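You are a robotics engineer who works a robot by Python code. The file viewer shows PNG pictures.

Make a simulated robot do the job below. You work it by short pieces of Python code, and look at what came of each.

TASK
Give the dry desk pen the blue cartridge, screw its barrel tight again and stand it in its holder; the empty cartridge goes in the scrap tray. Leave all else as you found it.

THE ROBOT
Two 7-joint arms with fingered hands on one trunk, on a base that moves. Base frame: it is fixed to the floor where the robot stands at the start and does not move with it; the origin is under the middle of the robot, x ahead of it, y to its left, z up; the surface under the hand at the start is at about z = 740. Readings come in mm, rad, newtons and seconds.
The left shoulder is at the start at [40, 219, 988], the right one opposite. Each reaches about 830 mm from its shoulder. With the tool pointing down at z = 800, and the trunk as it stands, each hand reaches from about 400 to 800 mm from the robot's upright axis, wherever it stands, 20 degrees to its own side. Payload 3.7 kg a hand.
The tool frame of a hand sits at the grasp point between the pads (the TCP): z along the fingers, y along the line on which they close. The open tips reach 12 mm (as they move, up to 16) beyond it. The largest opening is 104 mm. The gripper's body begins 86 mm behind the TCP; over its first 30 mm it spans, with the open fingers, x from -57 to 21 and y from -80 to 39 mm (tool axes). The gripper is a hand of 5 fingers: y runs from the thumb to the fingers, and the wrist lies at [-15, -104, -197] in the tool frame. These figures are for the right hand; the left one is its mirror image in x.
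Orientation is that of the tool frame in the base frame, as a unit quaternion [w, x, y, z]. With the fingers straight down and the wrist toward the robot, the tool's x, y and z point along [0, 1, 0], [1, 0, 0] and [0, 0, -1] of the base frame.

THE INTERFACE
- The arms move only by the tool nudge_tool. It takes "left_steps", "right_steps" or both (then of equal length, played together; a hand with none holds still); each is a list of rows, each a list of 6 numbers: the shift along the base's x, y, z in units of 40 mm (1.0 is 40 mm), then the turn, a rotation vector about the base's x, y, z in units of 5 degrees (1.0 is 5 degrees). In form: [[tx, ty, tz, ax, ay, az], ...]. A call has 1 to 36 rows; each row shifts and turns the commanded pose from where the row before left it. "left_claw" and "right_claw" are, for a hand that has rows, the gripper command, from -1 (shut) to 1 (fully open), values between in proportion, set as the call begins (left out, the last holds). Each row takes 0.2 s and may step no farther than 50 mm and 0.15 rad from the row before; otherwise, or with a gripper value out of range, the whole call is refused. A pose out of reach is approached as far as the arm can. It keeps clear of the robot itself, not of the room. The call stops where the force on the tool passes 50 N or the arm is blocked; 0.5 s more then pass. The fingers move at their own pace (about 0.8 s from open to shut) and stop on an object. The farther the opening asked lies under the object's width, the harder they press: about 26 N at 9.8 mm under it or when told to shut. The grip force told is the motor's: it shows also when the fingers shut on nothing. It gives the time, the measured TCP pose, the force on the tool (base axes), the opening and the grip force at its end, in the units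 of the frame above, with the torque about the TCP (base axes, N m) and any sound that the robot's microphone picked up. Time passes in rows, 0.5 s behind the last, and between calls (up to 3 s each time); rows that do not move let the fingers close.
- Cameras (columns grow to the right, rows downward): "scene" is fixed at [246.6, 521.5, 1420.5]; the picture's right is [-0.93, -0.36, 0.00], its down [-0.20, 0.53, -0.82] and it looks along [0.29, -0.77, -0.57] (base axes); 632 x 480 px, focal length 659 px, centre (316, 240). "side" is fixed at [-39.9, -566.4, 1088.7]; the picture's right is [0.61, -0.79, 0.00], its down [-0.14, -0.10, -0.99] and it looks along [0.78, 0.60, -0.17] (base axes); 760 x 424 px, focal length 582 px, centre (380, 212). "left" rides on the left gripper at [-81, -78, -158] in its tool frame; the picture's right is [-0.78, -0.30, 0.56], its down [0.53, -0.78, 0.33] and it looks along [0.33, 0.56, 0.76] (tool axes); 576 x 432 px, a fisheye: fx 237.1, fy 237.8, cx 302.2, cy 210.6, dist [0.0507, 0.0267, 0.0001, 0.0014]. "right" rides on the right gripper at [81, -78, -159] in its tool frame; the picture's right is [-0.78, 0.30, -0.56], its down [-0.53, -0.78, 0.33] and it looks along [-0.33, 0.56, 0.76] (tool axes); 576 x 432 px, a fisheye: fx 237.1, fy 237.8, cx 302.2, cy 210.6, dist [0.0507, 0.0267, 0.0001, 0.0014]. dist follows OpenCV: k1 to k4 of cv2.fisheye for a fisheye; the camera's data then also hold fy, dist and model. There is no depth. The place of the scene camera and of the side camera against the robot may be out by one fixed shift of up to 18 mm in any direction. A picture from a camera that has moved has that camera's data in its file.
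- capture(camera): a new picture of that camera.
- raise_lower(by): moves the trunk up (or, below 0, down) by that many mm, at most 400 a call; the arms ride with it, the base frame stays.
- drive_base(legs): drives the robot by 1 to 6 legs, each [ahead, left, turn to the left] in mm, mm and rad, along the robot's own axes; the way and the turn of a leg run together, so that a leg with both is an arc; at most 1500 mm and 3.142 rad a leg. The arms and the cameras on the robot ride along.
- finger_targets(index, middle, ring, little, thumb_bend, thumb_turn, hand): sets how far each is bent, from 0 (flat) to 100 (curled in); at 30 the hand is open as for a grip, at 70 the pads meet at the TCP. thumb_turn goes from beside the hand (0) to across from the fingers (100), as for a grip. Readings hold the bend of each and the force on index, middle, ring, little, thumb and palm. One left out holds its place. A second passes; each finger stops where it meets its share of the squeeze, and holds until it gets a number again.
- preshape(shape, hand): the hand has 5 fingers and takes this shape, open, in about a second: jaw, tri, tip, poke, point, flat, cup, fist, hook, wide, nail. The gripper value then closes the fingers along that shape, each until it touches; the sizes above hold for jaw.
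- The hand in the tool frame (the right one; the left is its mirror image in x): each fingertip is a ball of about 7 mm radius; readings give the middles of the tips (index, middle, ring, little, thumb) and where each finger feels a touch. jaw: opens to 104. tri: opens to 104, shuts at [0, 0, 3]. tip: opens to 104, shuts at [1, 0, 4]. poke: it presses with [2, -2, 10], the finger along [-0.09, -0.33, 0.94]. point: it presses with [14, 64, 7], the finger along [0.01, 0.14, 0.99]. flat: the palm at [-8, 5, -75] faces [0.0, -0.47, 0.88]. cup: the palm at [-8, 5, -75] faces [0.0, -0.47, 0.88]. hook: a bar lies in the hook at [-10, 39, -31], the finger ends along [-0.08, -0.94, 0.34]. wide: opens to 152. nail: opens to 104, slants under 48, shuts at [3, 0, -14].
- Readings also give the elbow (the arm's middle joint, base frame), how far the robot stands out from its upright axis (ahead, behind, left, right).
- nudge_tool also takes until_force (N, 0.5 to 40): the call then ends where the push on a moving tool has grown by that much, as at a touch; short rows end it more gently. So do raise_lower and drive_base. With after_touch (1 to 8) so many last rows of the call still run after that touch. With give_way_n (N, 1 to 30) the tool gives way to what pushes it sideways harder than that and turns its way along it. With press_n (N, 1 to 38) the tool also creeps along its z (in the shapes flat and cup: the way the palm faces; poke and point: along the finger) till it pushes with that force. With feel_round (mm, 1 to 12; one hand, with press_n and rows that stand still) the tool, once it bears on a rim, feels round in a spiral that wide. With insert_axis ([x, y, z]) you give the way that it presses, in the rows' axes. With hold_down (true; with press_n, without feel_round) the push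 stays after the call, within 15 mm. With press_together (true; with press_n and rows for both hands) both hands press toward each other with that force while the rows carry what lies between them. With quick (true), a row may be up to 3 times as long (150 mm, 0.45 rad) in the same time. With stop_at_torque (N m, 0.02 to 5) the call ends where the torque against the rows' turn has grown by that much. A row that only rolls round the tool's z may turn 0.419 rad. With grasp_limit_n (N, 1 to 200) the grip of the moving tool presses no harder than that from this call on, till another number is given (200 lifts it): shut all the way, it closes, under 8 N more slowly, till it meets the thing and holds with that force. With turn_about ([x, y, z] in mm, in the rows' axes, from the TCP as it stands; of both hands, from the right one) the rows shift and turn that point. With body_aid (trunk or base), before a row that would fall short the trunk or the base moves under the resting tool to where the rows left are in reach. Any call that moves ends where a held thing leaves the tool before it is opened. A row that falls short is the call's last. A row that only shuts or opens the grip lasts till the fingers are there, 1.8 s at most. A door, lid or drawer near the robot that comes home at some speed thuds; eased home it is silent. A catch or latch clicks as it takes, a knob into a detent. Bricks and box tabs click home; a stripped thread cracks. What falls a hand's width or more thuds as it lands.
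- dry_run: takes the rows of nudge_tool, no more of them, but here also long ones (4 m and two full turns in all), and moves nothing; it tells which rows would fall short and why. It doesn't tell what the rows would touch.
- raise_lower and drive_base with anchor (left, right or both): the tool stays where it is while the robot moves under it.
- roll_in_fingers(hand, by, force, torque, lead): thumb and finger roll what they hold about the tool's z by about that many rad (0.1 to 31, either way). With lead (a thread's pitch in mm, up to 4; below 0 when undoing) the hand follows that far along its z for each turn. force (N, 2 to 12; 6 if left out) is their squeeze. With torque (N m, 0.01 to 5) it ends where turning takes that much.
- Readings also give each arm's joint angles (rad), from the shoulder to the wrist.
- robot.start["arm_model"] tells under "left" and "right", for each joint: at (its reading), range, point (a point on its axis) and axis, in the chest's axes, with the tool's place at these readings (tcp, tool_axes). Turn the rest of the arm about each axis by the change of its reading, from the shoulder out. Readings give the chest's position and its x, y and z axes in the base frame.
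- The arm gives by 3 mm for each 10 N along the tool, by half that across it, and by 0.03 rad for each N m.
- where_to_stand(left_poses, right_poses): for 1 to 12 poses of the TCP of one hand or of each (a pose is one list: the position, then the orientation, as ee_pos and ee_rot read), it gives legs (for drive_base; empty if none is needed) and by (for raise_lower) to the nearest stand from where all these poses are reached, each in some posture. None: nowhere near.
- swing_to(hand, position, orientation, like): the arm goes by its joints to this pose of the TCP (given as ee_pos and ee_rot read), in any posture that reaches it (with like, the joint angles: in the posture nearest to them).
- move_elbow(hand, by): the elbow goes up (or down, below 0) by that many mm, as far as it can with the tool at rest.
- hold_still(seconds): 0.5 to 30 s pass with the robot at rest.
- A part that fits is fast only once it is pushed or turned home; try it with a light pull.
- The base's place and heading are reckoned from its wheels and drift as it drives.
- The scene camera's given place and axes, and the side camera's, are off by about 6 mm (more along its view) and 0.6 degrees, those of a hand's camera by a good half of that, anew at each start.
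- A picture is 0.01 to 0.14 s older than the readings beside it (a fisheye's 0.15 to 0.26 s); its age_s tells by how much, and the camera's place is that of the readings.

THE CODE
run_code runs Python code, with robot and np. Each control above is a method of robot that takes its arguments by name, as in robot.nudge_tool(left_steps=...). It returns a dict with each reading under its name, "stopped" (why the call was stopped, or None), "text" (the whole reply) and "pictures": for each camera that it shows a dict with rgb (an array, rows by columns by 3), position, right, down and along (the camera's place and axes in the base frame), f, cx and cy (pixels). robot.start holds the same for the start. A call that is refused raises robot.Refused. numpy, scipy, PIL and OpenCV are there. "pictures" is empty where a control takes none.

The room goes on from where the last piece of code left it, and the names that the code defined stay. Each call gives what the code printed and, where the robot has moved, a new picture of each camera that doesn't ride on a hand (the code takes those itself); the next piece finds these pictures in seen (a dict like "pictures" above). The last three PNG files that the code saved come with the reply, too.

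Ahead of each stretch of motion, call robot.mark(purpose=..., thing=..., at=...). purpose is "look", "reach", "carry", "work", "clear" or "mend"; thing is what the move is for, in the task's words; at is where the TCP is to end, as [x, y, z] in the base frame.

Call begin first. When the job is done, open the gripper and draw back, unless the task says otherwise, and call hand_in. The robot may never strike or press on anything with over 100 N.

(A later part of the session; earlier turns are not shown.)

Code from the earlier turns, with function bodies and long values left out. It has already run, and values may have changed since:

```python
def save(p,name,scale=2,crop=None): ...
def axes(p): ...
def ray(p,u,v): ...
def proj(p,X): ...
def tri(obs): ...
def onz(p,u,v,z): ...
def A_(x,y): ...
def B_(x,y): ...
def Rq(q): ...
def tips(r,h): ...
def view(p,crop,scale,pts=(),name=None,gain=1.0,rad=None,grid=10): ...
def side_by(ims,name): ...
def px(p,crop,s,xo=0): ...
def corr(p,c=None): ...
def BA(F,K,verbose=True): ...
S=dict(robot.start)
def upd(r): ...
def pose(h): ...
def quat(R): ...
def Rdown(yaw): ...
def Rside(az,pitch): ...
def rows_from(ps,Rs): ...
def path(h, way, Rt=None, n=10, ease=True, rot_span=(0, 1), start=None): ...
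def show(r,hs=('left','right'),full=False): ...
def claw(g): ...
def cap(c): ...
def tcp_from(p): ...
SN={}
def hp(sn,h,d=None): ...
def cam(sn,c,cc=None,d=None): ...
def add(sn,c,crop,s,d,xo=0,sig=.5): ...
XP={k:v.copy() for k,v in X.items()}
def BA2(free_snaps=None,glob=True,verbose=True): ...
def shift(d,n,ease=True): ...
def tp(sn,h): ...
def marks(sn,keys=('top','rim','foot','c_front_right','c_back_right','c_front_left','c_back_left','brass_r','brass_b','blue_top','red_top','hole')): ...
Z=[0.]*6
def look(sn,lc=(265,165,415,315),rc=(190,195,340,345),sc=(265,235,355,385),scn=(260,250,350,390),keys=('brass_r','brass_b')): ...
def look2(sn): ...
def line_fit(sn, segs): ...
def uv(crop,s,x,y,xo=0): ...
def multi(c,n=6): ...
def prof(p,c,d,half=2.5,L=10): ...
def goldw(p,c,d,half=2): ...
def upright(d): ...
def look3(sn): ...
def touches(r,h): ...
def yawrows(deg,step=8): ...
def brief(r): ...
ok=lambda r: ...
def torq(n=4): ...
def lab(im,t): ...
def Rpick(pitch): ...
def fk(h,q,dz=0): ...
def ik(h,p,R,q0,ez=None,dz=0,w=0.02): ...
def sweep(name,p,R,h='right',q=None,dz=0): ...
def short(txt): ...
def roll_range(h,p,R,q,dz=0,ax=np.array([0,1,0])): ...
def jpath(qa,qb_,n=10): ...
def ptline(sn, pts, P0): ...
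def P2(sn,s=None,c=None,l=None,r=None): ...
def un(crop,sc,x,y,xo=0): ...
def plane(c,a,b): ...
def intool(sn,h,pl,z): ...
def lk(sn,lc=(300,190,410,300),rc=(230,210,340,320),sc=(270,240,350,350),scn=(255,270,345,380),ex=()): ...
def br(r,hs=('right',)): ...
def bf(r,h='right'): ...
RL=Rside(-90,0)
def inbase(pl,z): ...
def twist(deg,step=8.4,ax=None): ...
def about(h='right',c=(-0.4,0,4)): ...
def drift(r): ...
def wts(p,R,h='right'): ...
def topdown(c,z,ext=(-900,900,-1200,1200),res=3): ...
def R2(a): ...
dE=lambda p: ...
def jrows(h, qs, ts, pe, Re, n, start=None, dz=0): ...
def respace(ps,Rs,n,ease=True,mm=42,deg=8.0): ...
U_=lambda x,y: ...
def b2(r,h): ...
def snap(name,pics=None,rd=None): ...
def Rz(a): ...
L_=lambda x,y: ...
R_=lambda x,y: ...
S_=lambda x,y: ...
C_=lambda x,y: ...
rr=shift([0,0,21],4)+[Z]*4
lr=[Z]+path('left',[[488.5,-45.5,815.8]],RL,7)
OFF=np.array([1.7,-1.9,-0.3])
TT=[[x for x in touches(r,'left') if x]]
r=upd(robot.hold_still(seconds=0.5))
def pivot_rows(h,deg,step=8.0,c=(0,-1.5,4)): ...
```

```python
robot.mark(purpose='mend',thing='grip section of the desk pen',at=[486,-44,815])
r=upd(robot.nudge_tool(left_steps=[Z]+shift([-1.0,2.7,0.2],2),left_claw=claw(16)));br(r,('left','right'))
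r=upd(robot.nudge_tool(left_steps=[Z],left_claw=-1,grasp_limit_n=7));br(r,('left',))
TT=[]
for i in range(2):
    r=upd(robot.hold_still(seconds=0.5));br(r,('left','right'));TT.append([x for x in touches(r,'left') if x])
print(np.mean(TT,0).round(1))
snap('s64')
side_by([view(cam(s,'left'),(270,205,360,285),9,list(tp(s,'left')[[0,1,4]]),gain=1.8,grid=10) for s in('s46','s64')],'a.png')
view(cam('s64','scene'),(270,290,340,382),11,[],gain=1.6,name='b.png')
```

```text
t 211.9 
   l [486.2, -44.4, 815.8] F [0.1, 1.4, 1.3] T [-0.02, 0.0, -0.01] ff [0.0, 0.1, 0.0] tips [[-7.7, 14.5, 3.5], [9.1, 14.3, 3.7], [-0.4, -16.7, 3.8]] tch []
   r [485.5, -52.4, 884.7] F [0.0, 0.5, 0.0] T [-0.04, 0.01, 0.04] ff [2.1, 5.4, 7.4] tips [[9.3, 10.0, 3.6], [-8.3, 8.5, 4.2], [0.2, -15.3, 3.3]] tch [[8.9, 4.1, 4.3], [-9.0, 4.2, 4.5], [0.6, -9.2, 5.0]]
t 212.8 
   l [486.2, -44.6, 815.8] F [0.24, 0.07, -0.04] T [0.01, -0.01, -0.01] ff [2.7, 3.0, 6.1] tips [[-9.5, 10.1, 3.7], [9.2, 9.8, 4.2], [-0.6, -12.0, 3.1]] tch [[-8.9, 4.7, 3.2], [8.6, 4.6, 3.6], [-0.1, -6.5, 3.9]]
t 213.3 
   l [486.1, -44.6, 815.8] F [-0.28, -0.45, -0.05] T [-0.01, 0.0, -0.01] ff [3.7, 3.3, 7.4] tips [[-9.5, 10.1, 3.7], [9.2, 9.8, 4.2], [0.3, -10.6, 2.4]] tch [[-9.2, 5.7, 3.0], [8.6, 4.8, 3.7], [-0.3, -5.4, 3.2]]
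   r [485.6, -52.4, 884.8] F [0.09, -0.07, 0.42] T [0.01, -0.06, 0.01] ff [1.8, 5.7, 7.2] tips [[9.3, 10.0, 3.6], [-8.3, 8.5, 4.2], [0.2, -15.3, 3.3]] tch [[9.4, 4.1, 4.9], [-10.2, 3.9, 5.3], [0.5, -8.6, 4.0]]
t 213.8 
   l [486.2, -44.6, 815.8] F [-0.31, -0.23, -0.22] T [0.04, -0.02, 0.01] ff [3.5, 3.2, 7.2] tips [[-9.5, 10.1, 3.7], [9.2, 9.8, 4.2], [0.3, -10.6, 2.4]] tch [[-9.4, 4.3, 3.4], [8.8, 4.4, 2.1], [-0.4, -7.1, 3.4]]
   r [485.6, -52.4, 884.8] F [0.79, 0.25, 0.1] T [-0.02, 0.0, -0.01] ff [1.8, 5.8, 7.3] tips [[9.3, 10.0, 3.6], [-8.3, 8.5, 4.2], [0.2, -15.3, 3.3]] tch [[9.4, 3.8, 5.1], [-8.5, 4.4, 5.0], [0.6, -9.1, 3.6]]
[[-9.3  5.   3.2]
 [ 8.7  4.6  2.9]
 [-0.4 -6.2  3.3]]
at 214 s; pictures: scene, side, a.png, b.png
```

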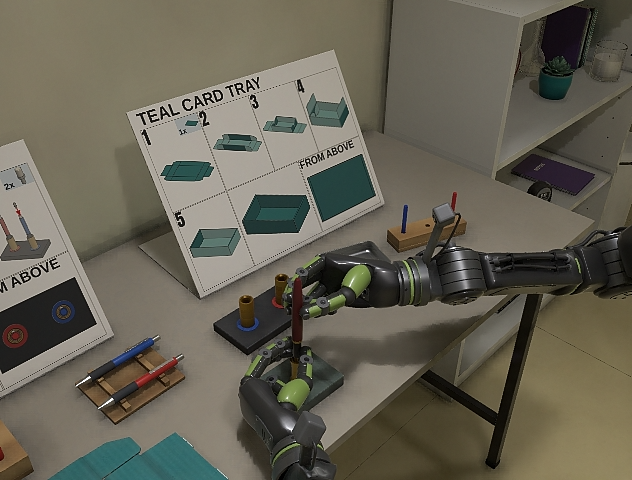

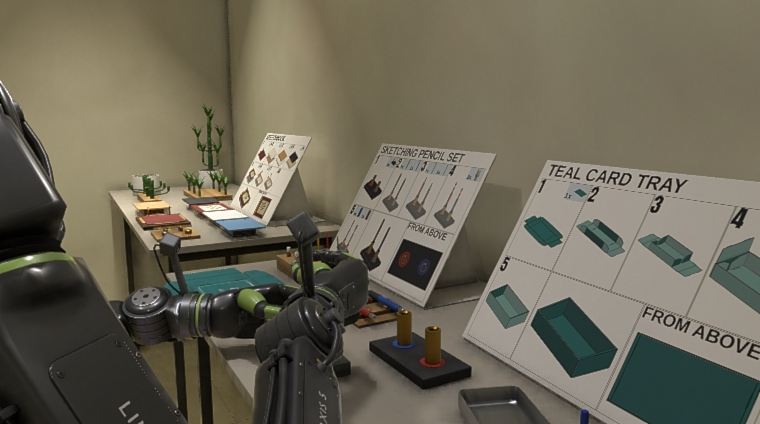

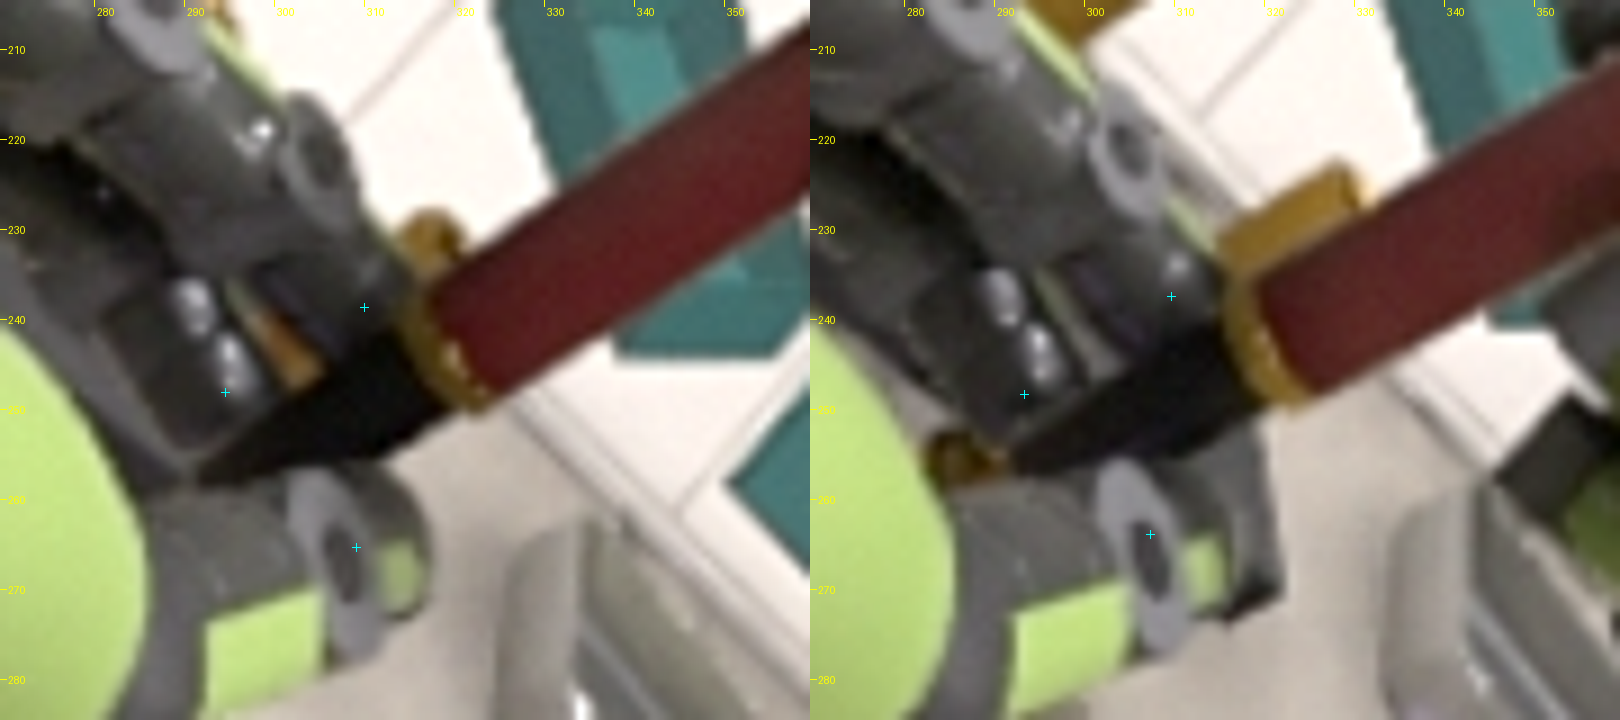

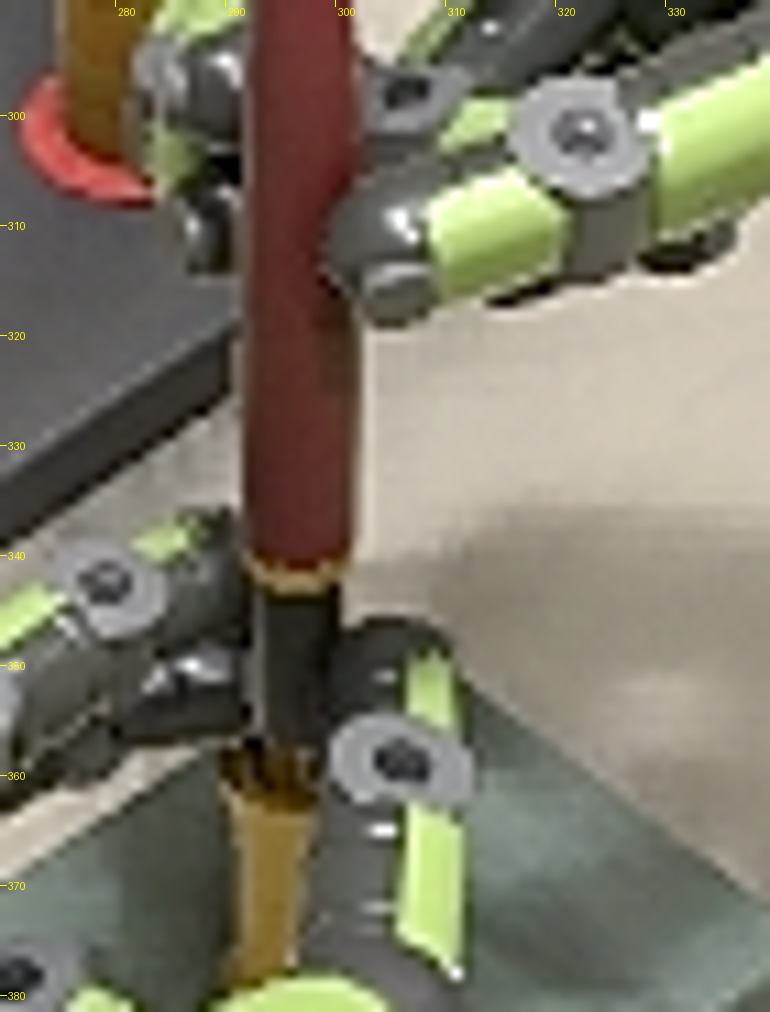

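```python
robot.mark(purpose='work',thing='barrel of the desk pen',at=[486,-53,885])
def tz(r,h):
    t=[x for x in (touches(r,h) or []) if x];return np.mean([x[2] for x in t]) if len(t)>=2 else 99
CR=(0,-2.7,4.8);PIC=[cap('scene')]
rows=[Z]+pivot_rows('right',24,c=CR)
r=upd(robot.nudge_tool(left_steps=[Z]*len(rows),right_steps=rows,left_claw=-1,right_claw=-1,grasp_limit_n=22));br(r,('left','right'));PIC.append(cap('scene'))
if abs(tz(r,'left')-3.4)<2 and abs(tz(r,'right')-3.7)<2:
    r=upd(robot.nudge_tool(right_steps=pivot_rows('right',24,c=CR)));br(r,('left','right'));PIC.append(cap('scene'))
r=upd(robot.nudge_tool(left_steps=[Z],right_steps=[Z],grasp_limit_n=9));br(r,('left','right'))
r=upd(robot.hold_still(seconds=0.5));br(r,('left','right'))
snap('s65')
side_by([view(p_,(280,335,320,375),12,gain=1.8) for p_ in PIC+[SN['s65']['pics']['scene']]],'a.png')
side_by([view(cam(s,'left'),(270,205,360,285),9,list(tp(s,'left')[[0,1,4]]),gain=1.8,grid=10) for s in('s64','s65')],'b.png')
```

```text
t 215.6 stopped in row 4 (right hand): the held thing left the tool; the commanded pose is now the measured one
   l [486.4, -45.0, 815.4] F [-0.1, -2.2, 1.4] T [-0.02, -0.02, 0.04] ff [2.9, 6.7, 10.9] tips [[-8.9, 5.1, 3.0], [8.2, 7.8, 3.3], [-1.4, -5.1, 0.9]] tch [[-11.8, 9.7, -12.8], [9.2, 3.6, -0.1], [-0.8, -1.4, -2.9]]
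   r [489.3, -54.5, 882.8] F [0.6, 0.0, 0.6] T [0.02, 0.01, -0.01] ff [0.1, 0.0, 0.0] tips [[9.7, 3.7, 4.1], [-8.5, 2.9, 4.1], [0.4, -6.3, 3.3]] tch []
t 216.3 stopped in row 1 (right hand): the held thing left the tool; the commanded pose is now the measured one
   l [487.1, -46.0, 814.9] F [0.73, -1.88, 1.78] T [-0.03, -0.04, 0.05] ff [0.1, 0.0, 0.0] tips [[-8.1, 6.1, 2.9], [9.4, 5.5, 2.7], [0.8, -1.6, 1.3]] tch []
   r [489.1, -54.6, 882.5] F [0.41, 0.56, 0.98] T [-0.01, -0.01, 0.0] ff [0.0, 0.0, 0.0] tips [[9.5, 2.1, 3.6], [-10.2, -6.9, -2.7], [0.3, 5.9, -0.2]] tch []
t 216.8 
   l [486.9, -46.0, 815.0] F [0.67, -0.31, 0.2] T [0.01, -0.01, -0.04] ff [0.0, 0.0, 0.1] tips [[-9.0, 5.7, 4.2], [9.4, 5.5, 2.7], [-0.2, -2.5, 0.7]] tch []
   r [489.1, -54.7, 882.5] F [0.2, -0.27, -0.08] T [-0.03, 0.0, 0.03] ff [0.1, 0.0, 0.1] tips [[9.3, 1.7, 3.2], [-10.2, -6.9, -2.7], [0.3, 5.9, -0.2]] tch []
at 217 s; pictures: scene, side, a.png, b.png
```

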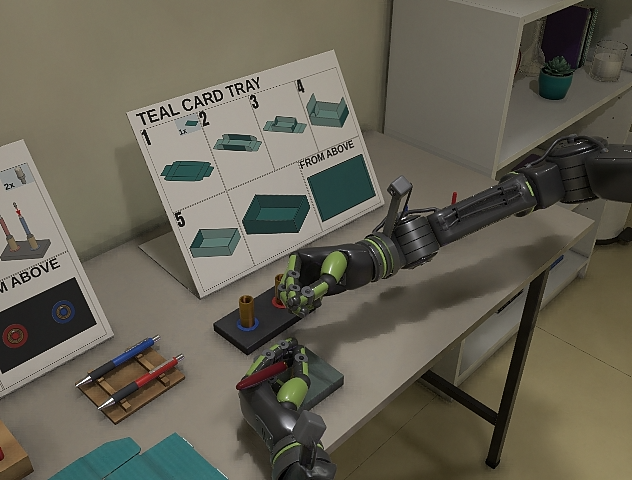

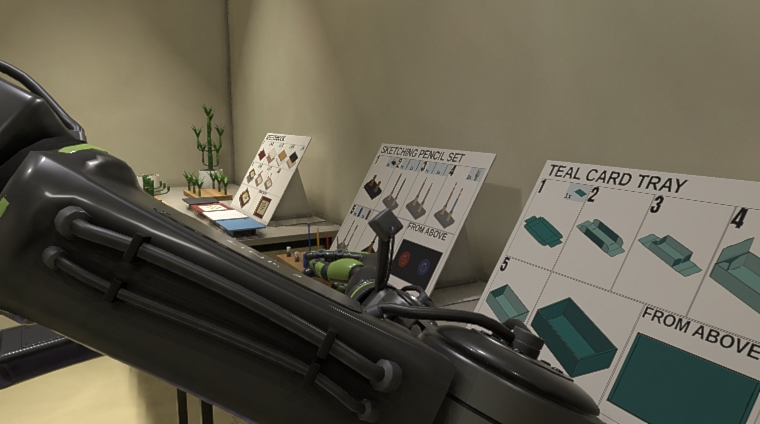

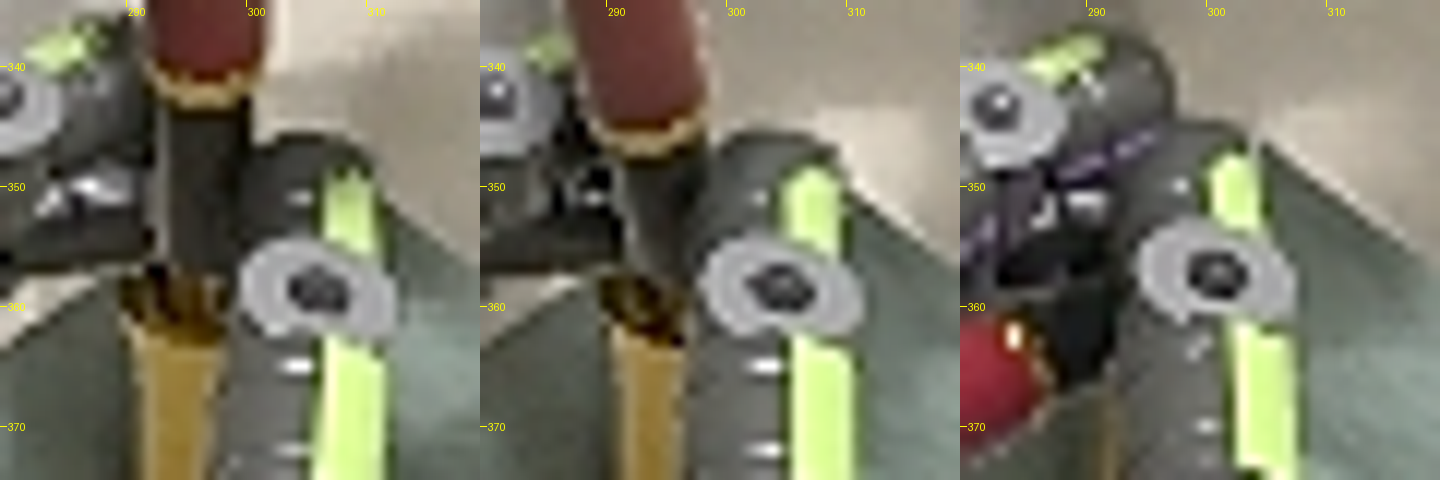

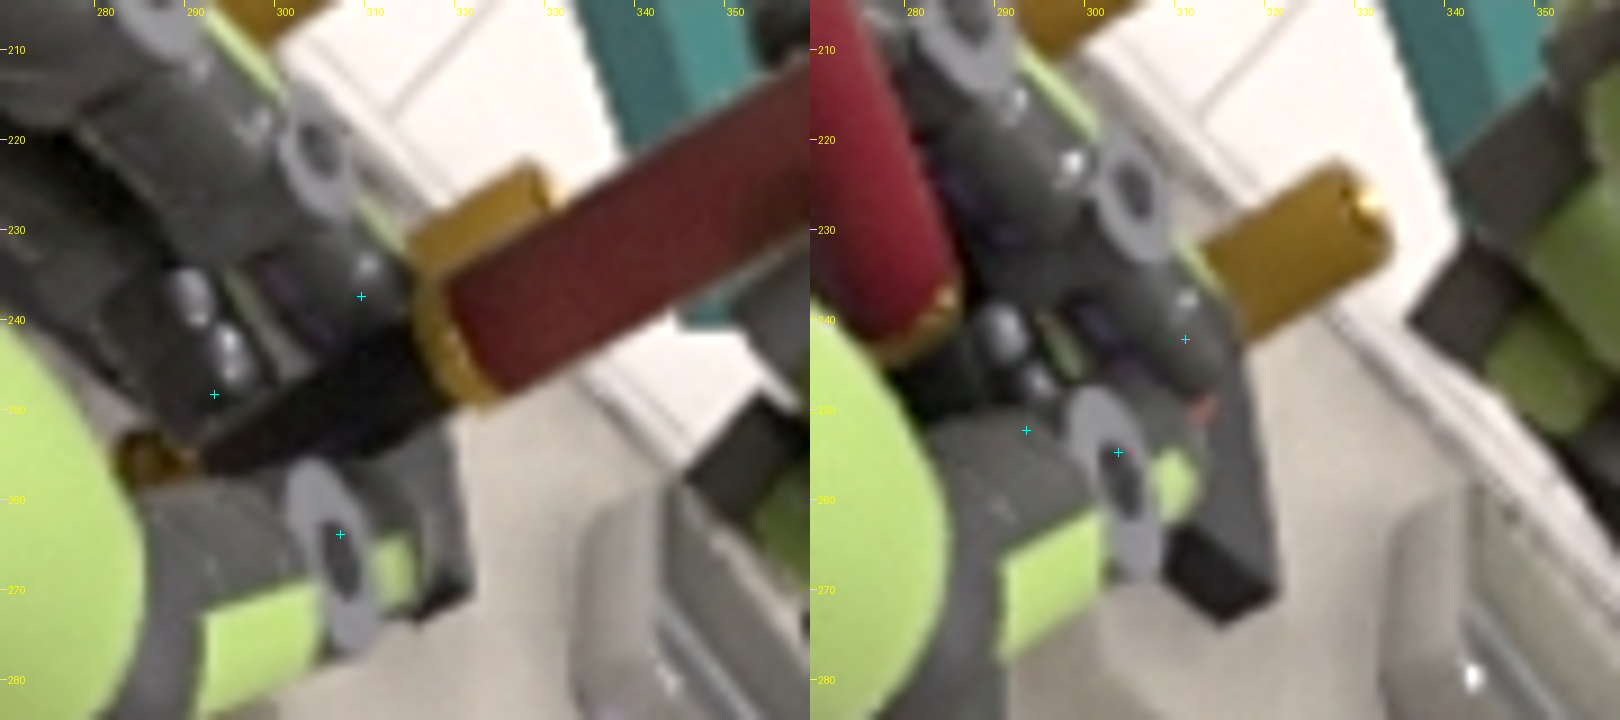

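```python
snap('s66');m=list(tp('s66','left')[[0,1,4]])+list(tp('s66','right')[[0,1,4]])
side_by([view(cam('s66','left'),(180,80,400,300),4.5,m,gain=1.6,grid=20),view(cam('s66','right'),(180,180,400,400),4.5,m,gain=1.5,grid=20)],'b.png')
view(cam('s66','scene'),(215,300,355,430),9,m+[np.array([489,-51.5,798.3]),XP['cfr27']],gain=1.6,grid=10,name='c.png')
print(S['right_joint angles'],S['right_elbow'],pose('right')[1].as_matrix().round(2))
```

```text
[0.806, 0.916, -1.215, 1.791, 0.276, 0.241, 2.36] [190.3, -457.0, 926.7] [[ 0.    1.   -0.07]
 [-0.01  0.07  1.  ]
 [ 1.   -0.    0.01]]
at 217 s; pictures: b.png, c.png
```

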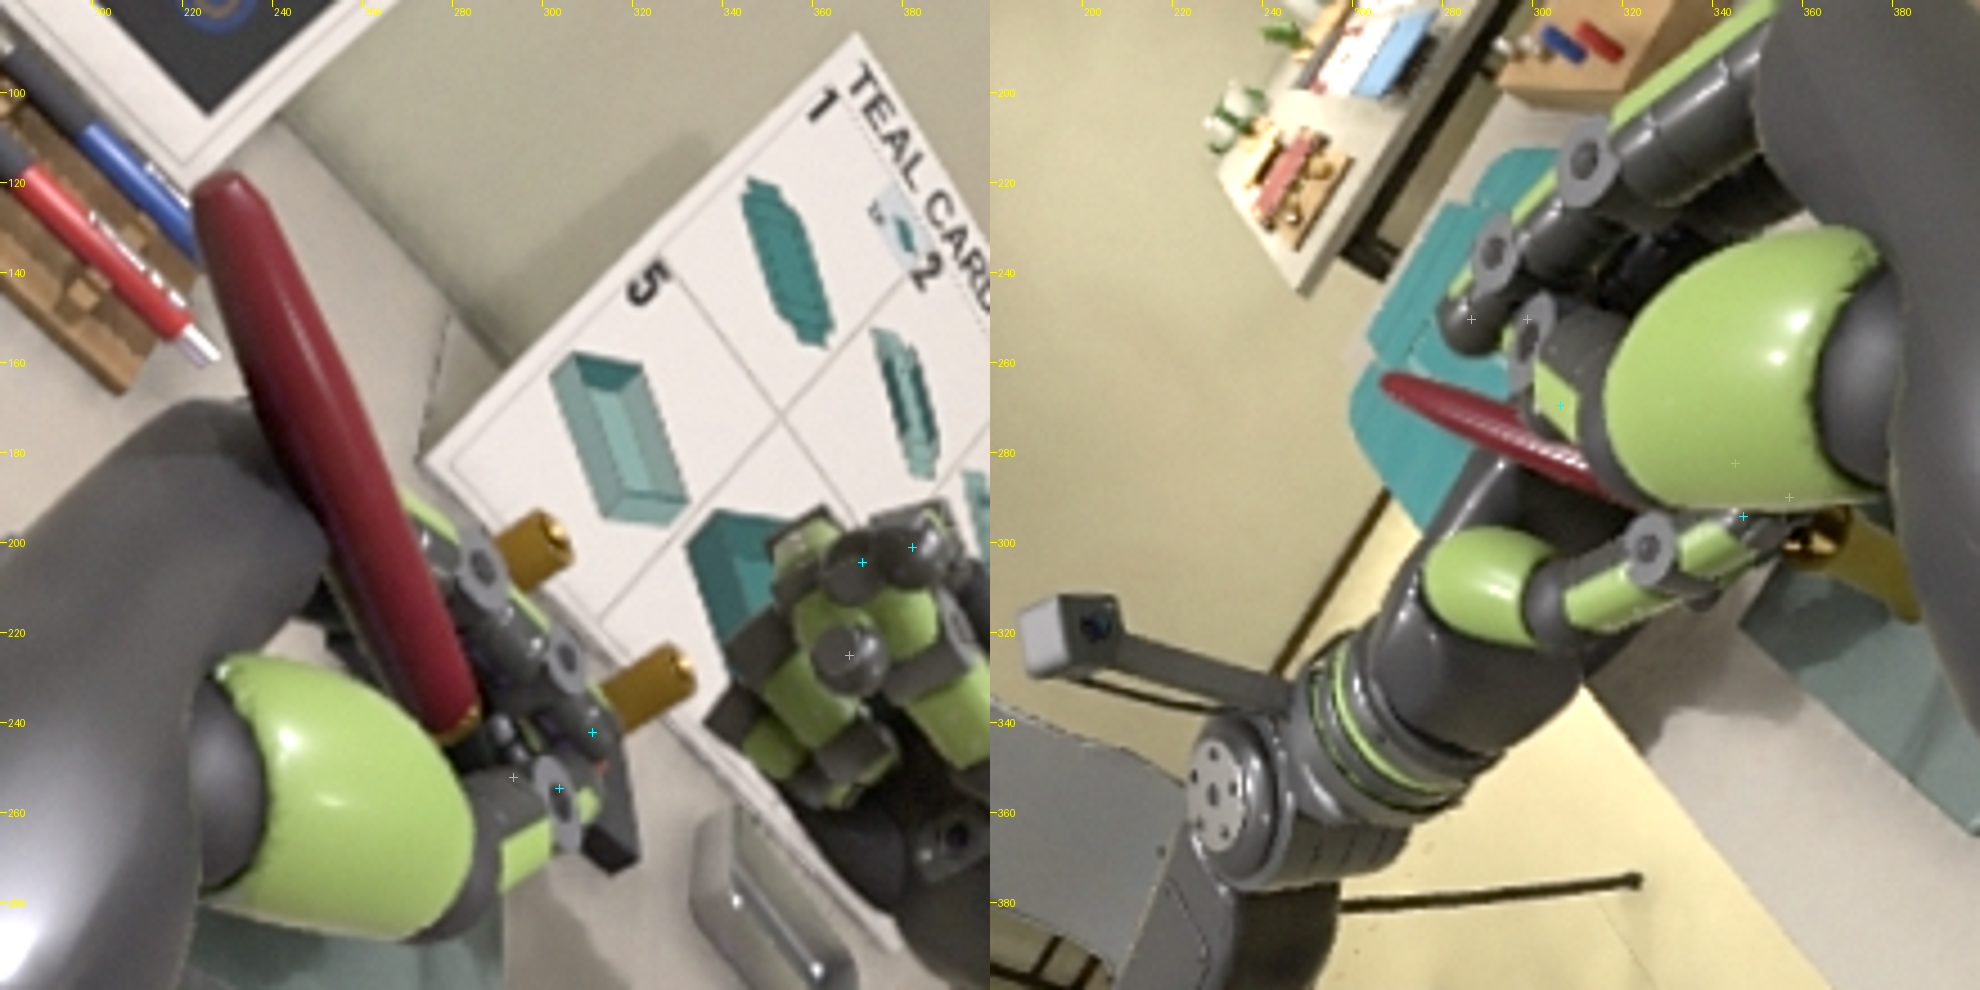

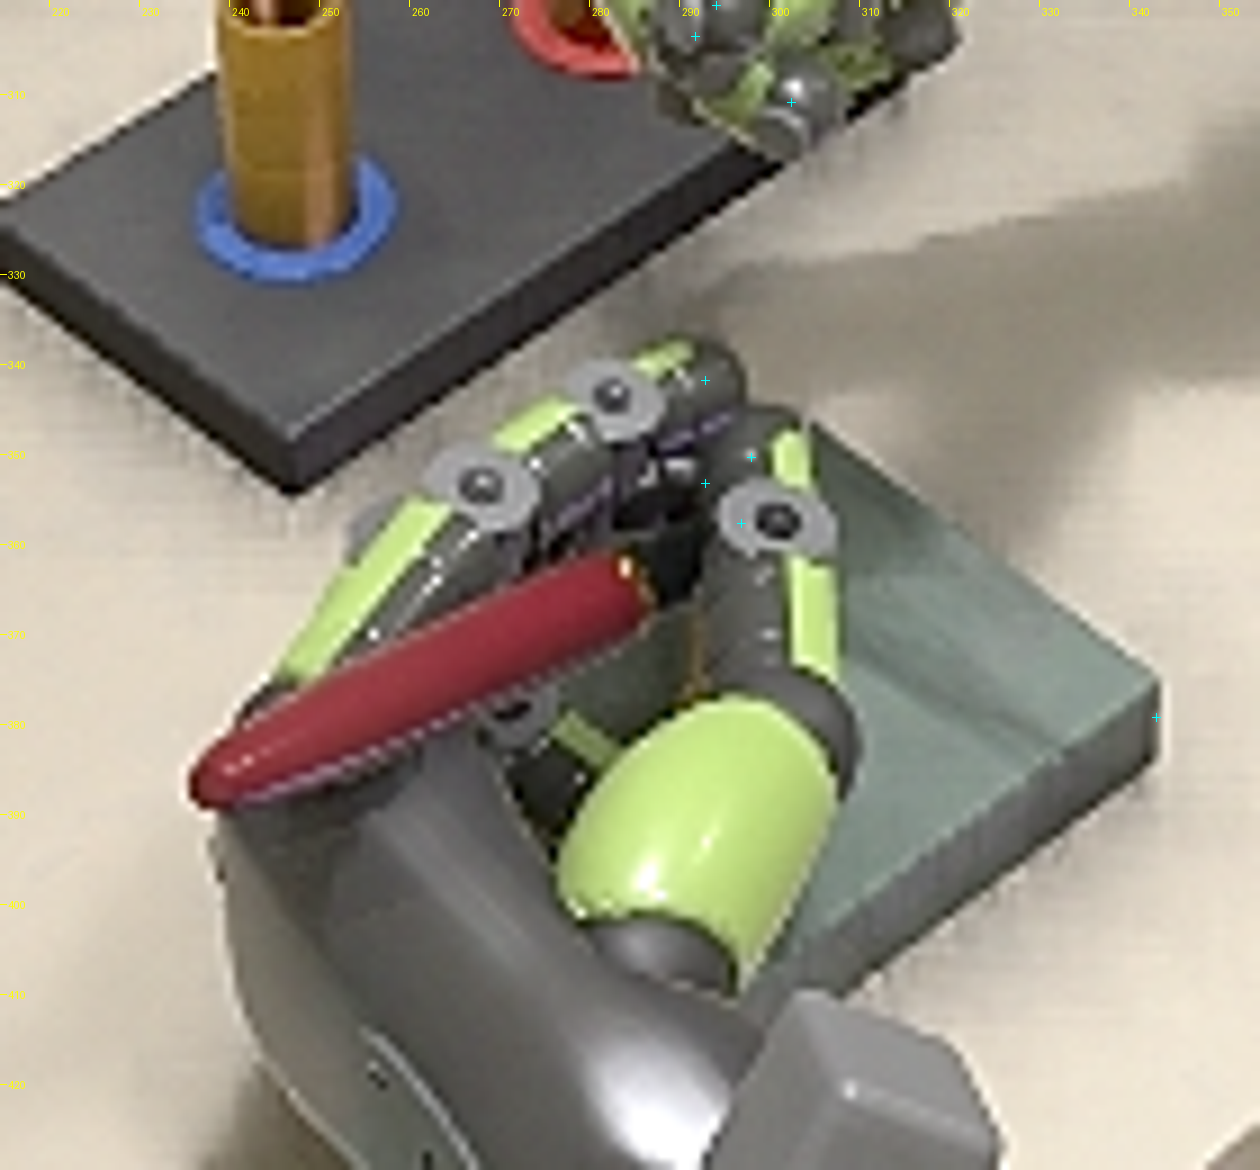

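```python
sn='s66'
L_=lambda x,y:un((180,80),4.5,x,y);R_=lambda x,y:un((180,180),4.5,x,y,990);C_=lambda x,y:un((215,300),9,x,y)
top,e=P2(sn,c=C_(210,787),l=L_(221,190),r=R_(1386,383));print(top,e)
ring,e=P2(sn,c=C_(625,588),l=L_(450,708));print(ring,e,np.linalg.norm(top-ring))
d=(top-ring)/np.linalg.norm(top-ring);print(d,np.degrees(np.arccos(d[2])),'nib',top-d*142,'secend',top-d*124)
print(S['left_finger forces'],tp(sn,'left').round())
```

```text
[509.1  67.6 858.1] [1.0, 1.1, 0.6]
[492.1 -16.  817.7] [0.6, 0.6] 94.3934319748996
[0.18009728 0.88565484 0.42799588] 64.65955925595028 nib [483.52618676 -58.16298744 797.32458502] secend [486.76793774 -42.2212003  805.02851086]
[0.0, 0.0, 0.0, 0.0, 0.1, 0.1] [[494. -52. 824.]
 [494. -51. 805.]
 [485.  17. 790.]
 [482.  22. 777.]
 [486. -49. 815.]]
at 217 s; pictures: none, as the robot has not moved
```

```python
dP=d.copy();RP=Rpick(75);pk=top-d*25
pre=pk-RP.apply([0.5,-1,3.6+20])-OFF;print(pk,pre,RP.as_matrix().round(2))
rows=path('right',[[492,-20,908],pre-RP.apply([0,0,18]),pre],RP,14,rot_span=(0,0.85))
print(np.linalg.norm(np.array(rows)[:,3:],axis=1).max()*5,robot.dry_run(right_steps=rows)['text'][:200])
robot.mark(purpose='mend',thing='tipped desk pen',at=list(map(float,pre)))
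r=upd(robot.preshape(shape='tip',hand='right'))
if np.linalg.norm(np.array(rows)[:,3:],axis=1).max()*5>8.4: rows=path('right',[[492,-20,908],pre-RP.apply([0,0,18]),pre],RP,17,rot_span=(0,0.85))
r=upd(robot.nudge_tool(right_steps=rows,right_claw=claw(26)));b2(r,'right')
snap('s67');m=list(tp('s67','right')[[0,4]])+[top,pk]
side_by([view(cam('s67','left'),(190,60,350,220),6.2,m,gain=1.6,grid=20),view(cam('s67','right'),(230,200,350,320),8.25,m,gain=1.5,grid=20)],'b.png')
side_by([view(cam('s67','side'),(220,220,320,320),9,m,gain=1.6,grid=20),view(cam('s67','scene'),(210,320,310,420),9,m,gain=1.6,grid=10)],'c.png')
```

```text
[504.59756809  45.45862897 847.400103  ] [502.56409898  40.70045377 870.36654297] [[ 0.19  0.98  0.05]
 [ 0.95 -0.2   0.25]
 [ 0.26  0.   -0.97]]
8.347334538927326 every row is in reach
right fingertips at the last pose, as now bent (base frame): [[505.0, 51.0, 871.0], [492.0, 33.0, 871.0], [487.0, 3.0, 928.0], [485.0, -9.0, 930.0], [507.0, 40.0, 872.0]]
t 221.7  r [499.4, 41.4, 872.3] F [-0.3, -0.2, -0.2] T [-0.03, -0.03, 0.0] ff [0.1, 0.0] tips [[-0.1, 20.1, 3.8], [-0.2, -21.2, 2.8]] tch [] []
at 222 s; pictures: scene, side, b.png, c.png
```

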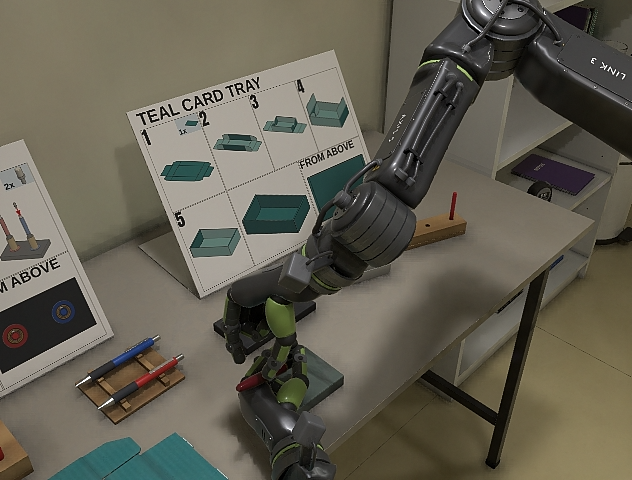

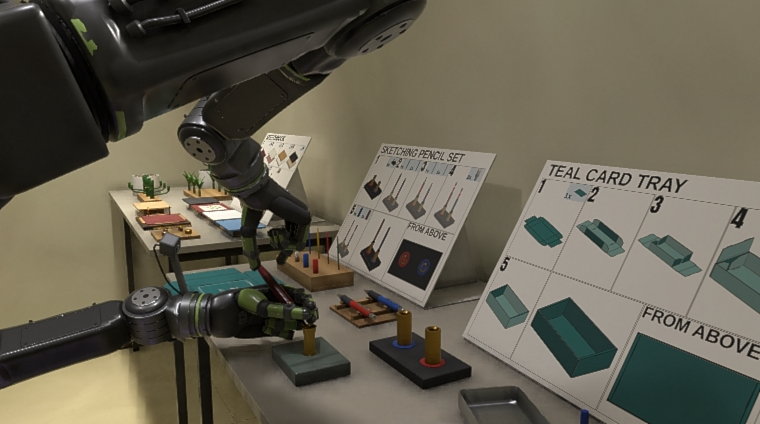

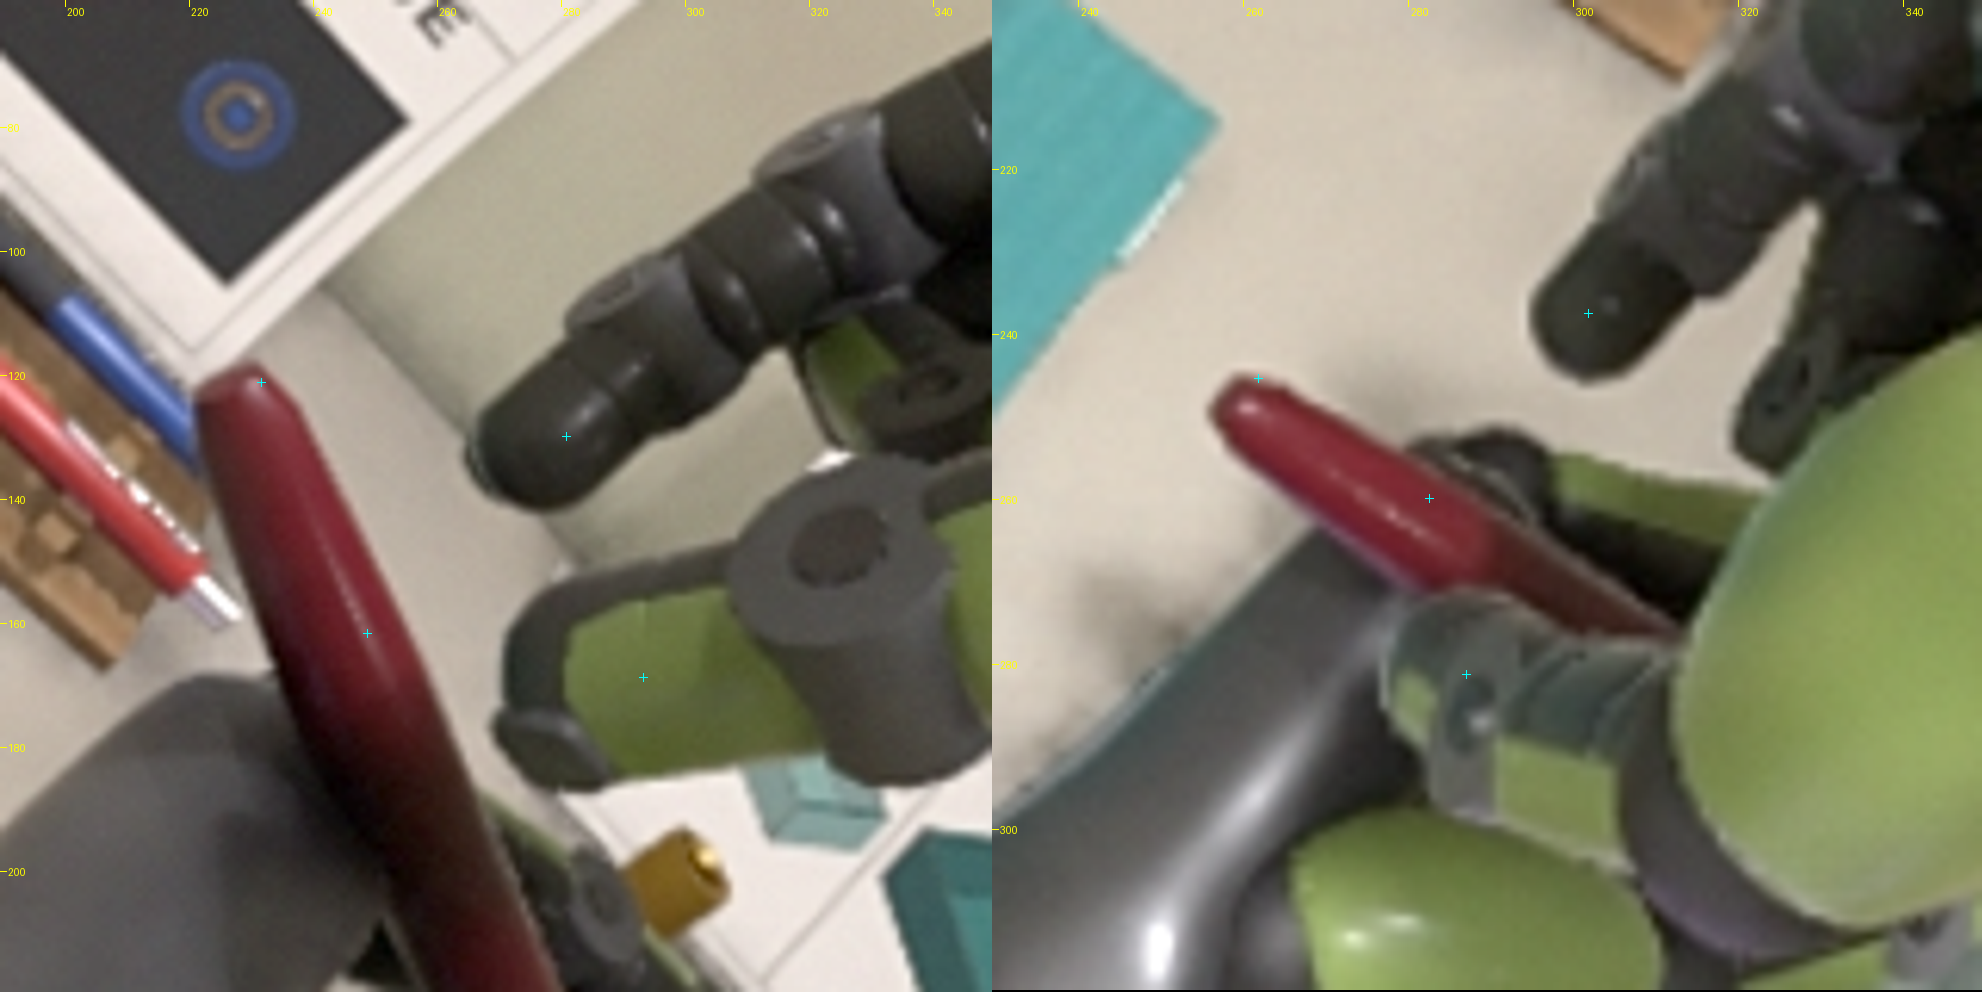

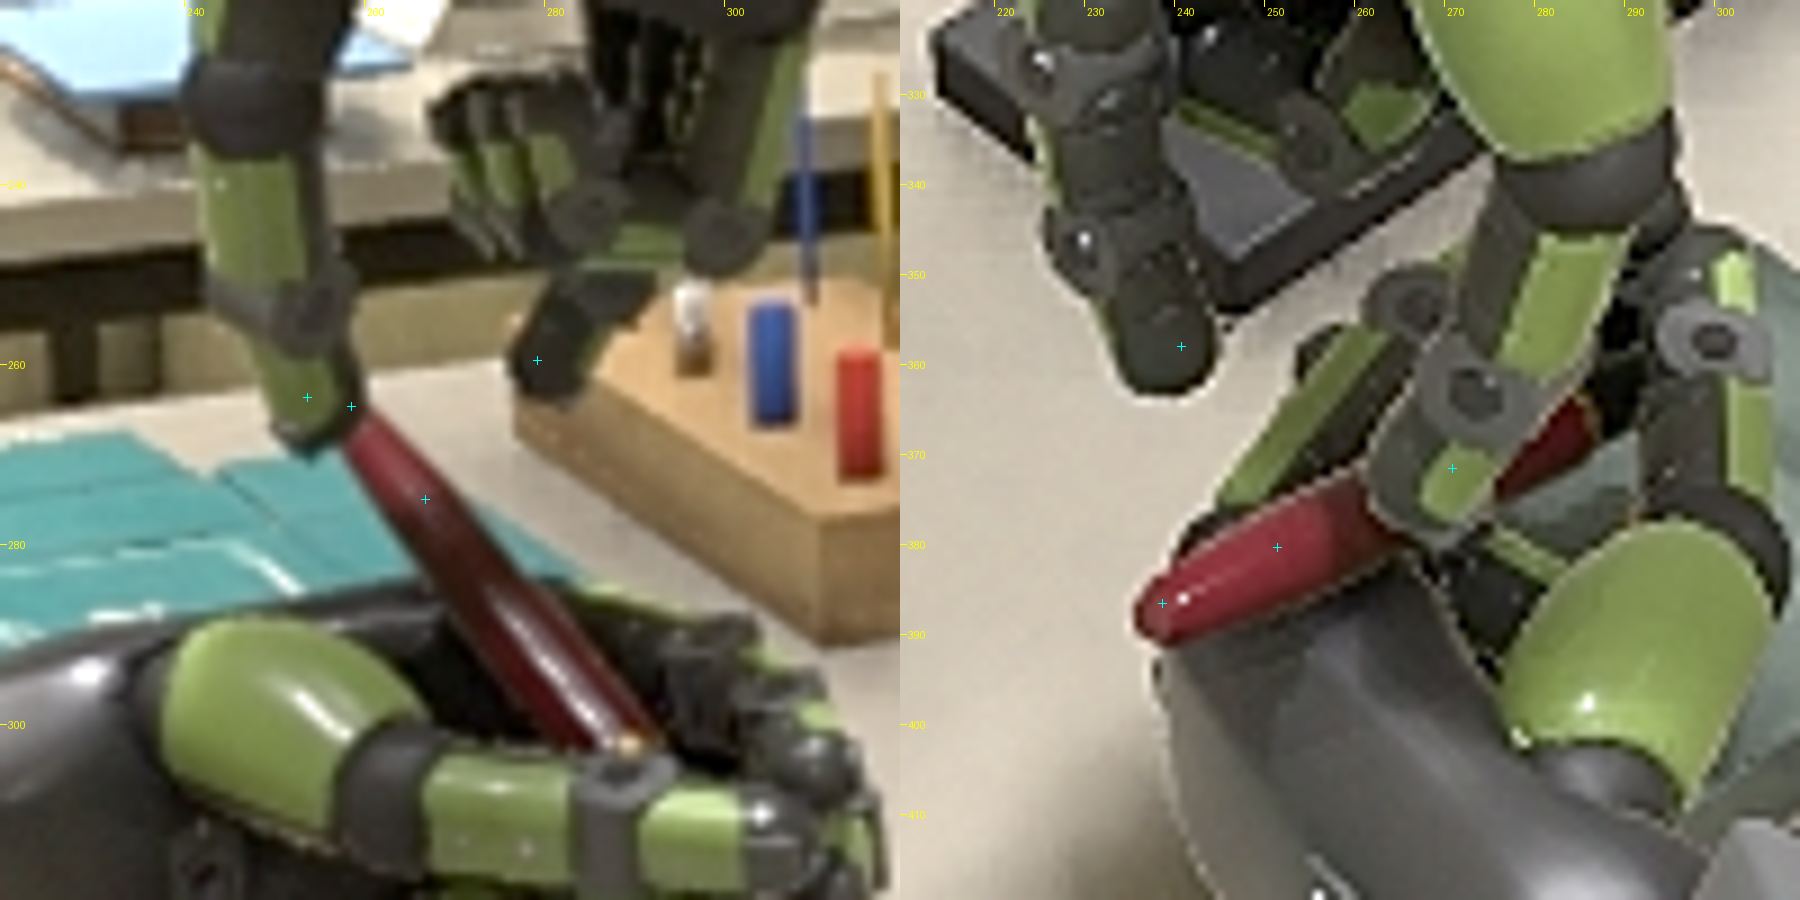

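```python
sn='s67'
S_=lambda x,y:un((220,220),9,x,y);C_=lambda x,y:un((210,320),9,x,y,900);R_=lambda x,y:un((230,200),8.25,x,y,992);L_=lambda x,y:un((190,60),6.2,x,y)
Ri,e=P2(sn,s=S_(549,362),c=C_(1167,345));print(Ri,e)
Rt_,e=P2(sn,s=S_(315,398),c=C_(1432,478));print(Rt_,e,tp(sn,'right')[[0,4]].round(1))
off=((Ri+Rt_)/2-tp(sn,'right')[[0,4]].mean(0));print(off);SN[sn]['d']['right'][:3]+=off
ps_=plane(cam(sn,'side'),S_(362,428),S_(618,748));pc=plane(cam(sn,'scene'),C_(1160,612),C_(1570,432));pr=plane(cam(sn,'right'),R_(1232,395),R_(1480,555));pl_=plane(cam(sn,'left'),L_(228,382),L_(490,985))
t,R=hp(sn,'right')
def intool_x(pls,x=0):
    A=np.array([R.inv().apply(n) for n,c in pls]);b=np.array([c-n@t for n,c in pls]);return np.linalg.lstsq(A[:,1:],b-A[:,0]*x,rcond=None)[0].round(1)
for pls in([ps_,pc],[ps_,pr],[pc,pr],[pl_,pr],[ps_,pc,pr,pl_]):print(intool_x(pls))
print(R.inv().apply(top-t))
```

```text
[523.2  36.2 867.5] [0.0, 0.0]
[482.8  45.5 868.4] [0.3, 0.3] [[521.   36.4 868.2]
 [480.4  44.2 869.3]]
[ 2.309782    0.54379257 -0.82554527]
[ 2.6 28.5]
[-0.4 24.7]
[ 0.3 26.3]
[ 0.6 27.1]
[ 1. 27.]
[23.79141182  0.19549008 19.91469363]
at 222 s; pictures: none, as the robot has not moved
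```

```python
p,R=pose('right');dv=R.apply([0,1.6,23.0])
robot.mark(purpose='mend',thing='tipped desk pen',at=list(map(float,p+dv)))
r=upd(robot.nudge_tool(right_steps=shift(dv,5),right_claw=claw(21),until_force=3));b2(r,'right');print(r['left_finger forces'])
snap('s68');m=list(tp('s68','right')[[0,4]])+[top,pk]
side_by([view(cam('s68','left'),(190,90,330,230),7,m,gain=1.6,grid=20),view(cam('s68','right'),(240,210,340,310),9.8,m,gain=1.5,grid=20)],'b.png')
side_by([view(cam('s68','side'),(235,240,305,310),13,m,gain=1.8,grid=20),view(cam('s68','scene'),(220,345,290,415),13,m,gain=1.8,grid=10)],'c.png')
```

```text
t 223.1  r [503.3, 48.6, 849.5] F [-0.2, 0.6, 0.6] T [0.01, -0.03, 0.01] ff [0.0, 0.0] tips [[0.5, 16.5, 3.4], [-1.1, -18.1, 3.2]] tch [] []
[0.1, 0.0, 0.0, 0.1, 0.1, 0.2]
at 223 s; pictures: scene, side, b.png, c.png
```

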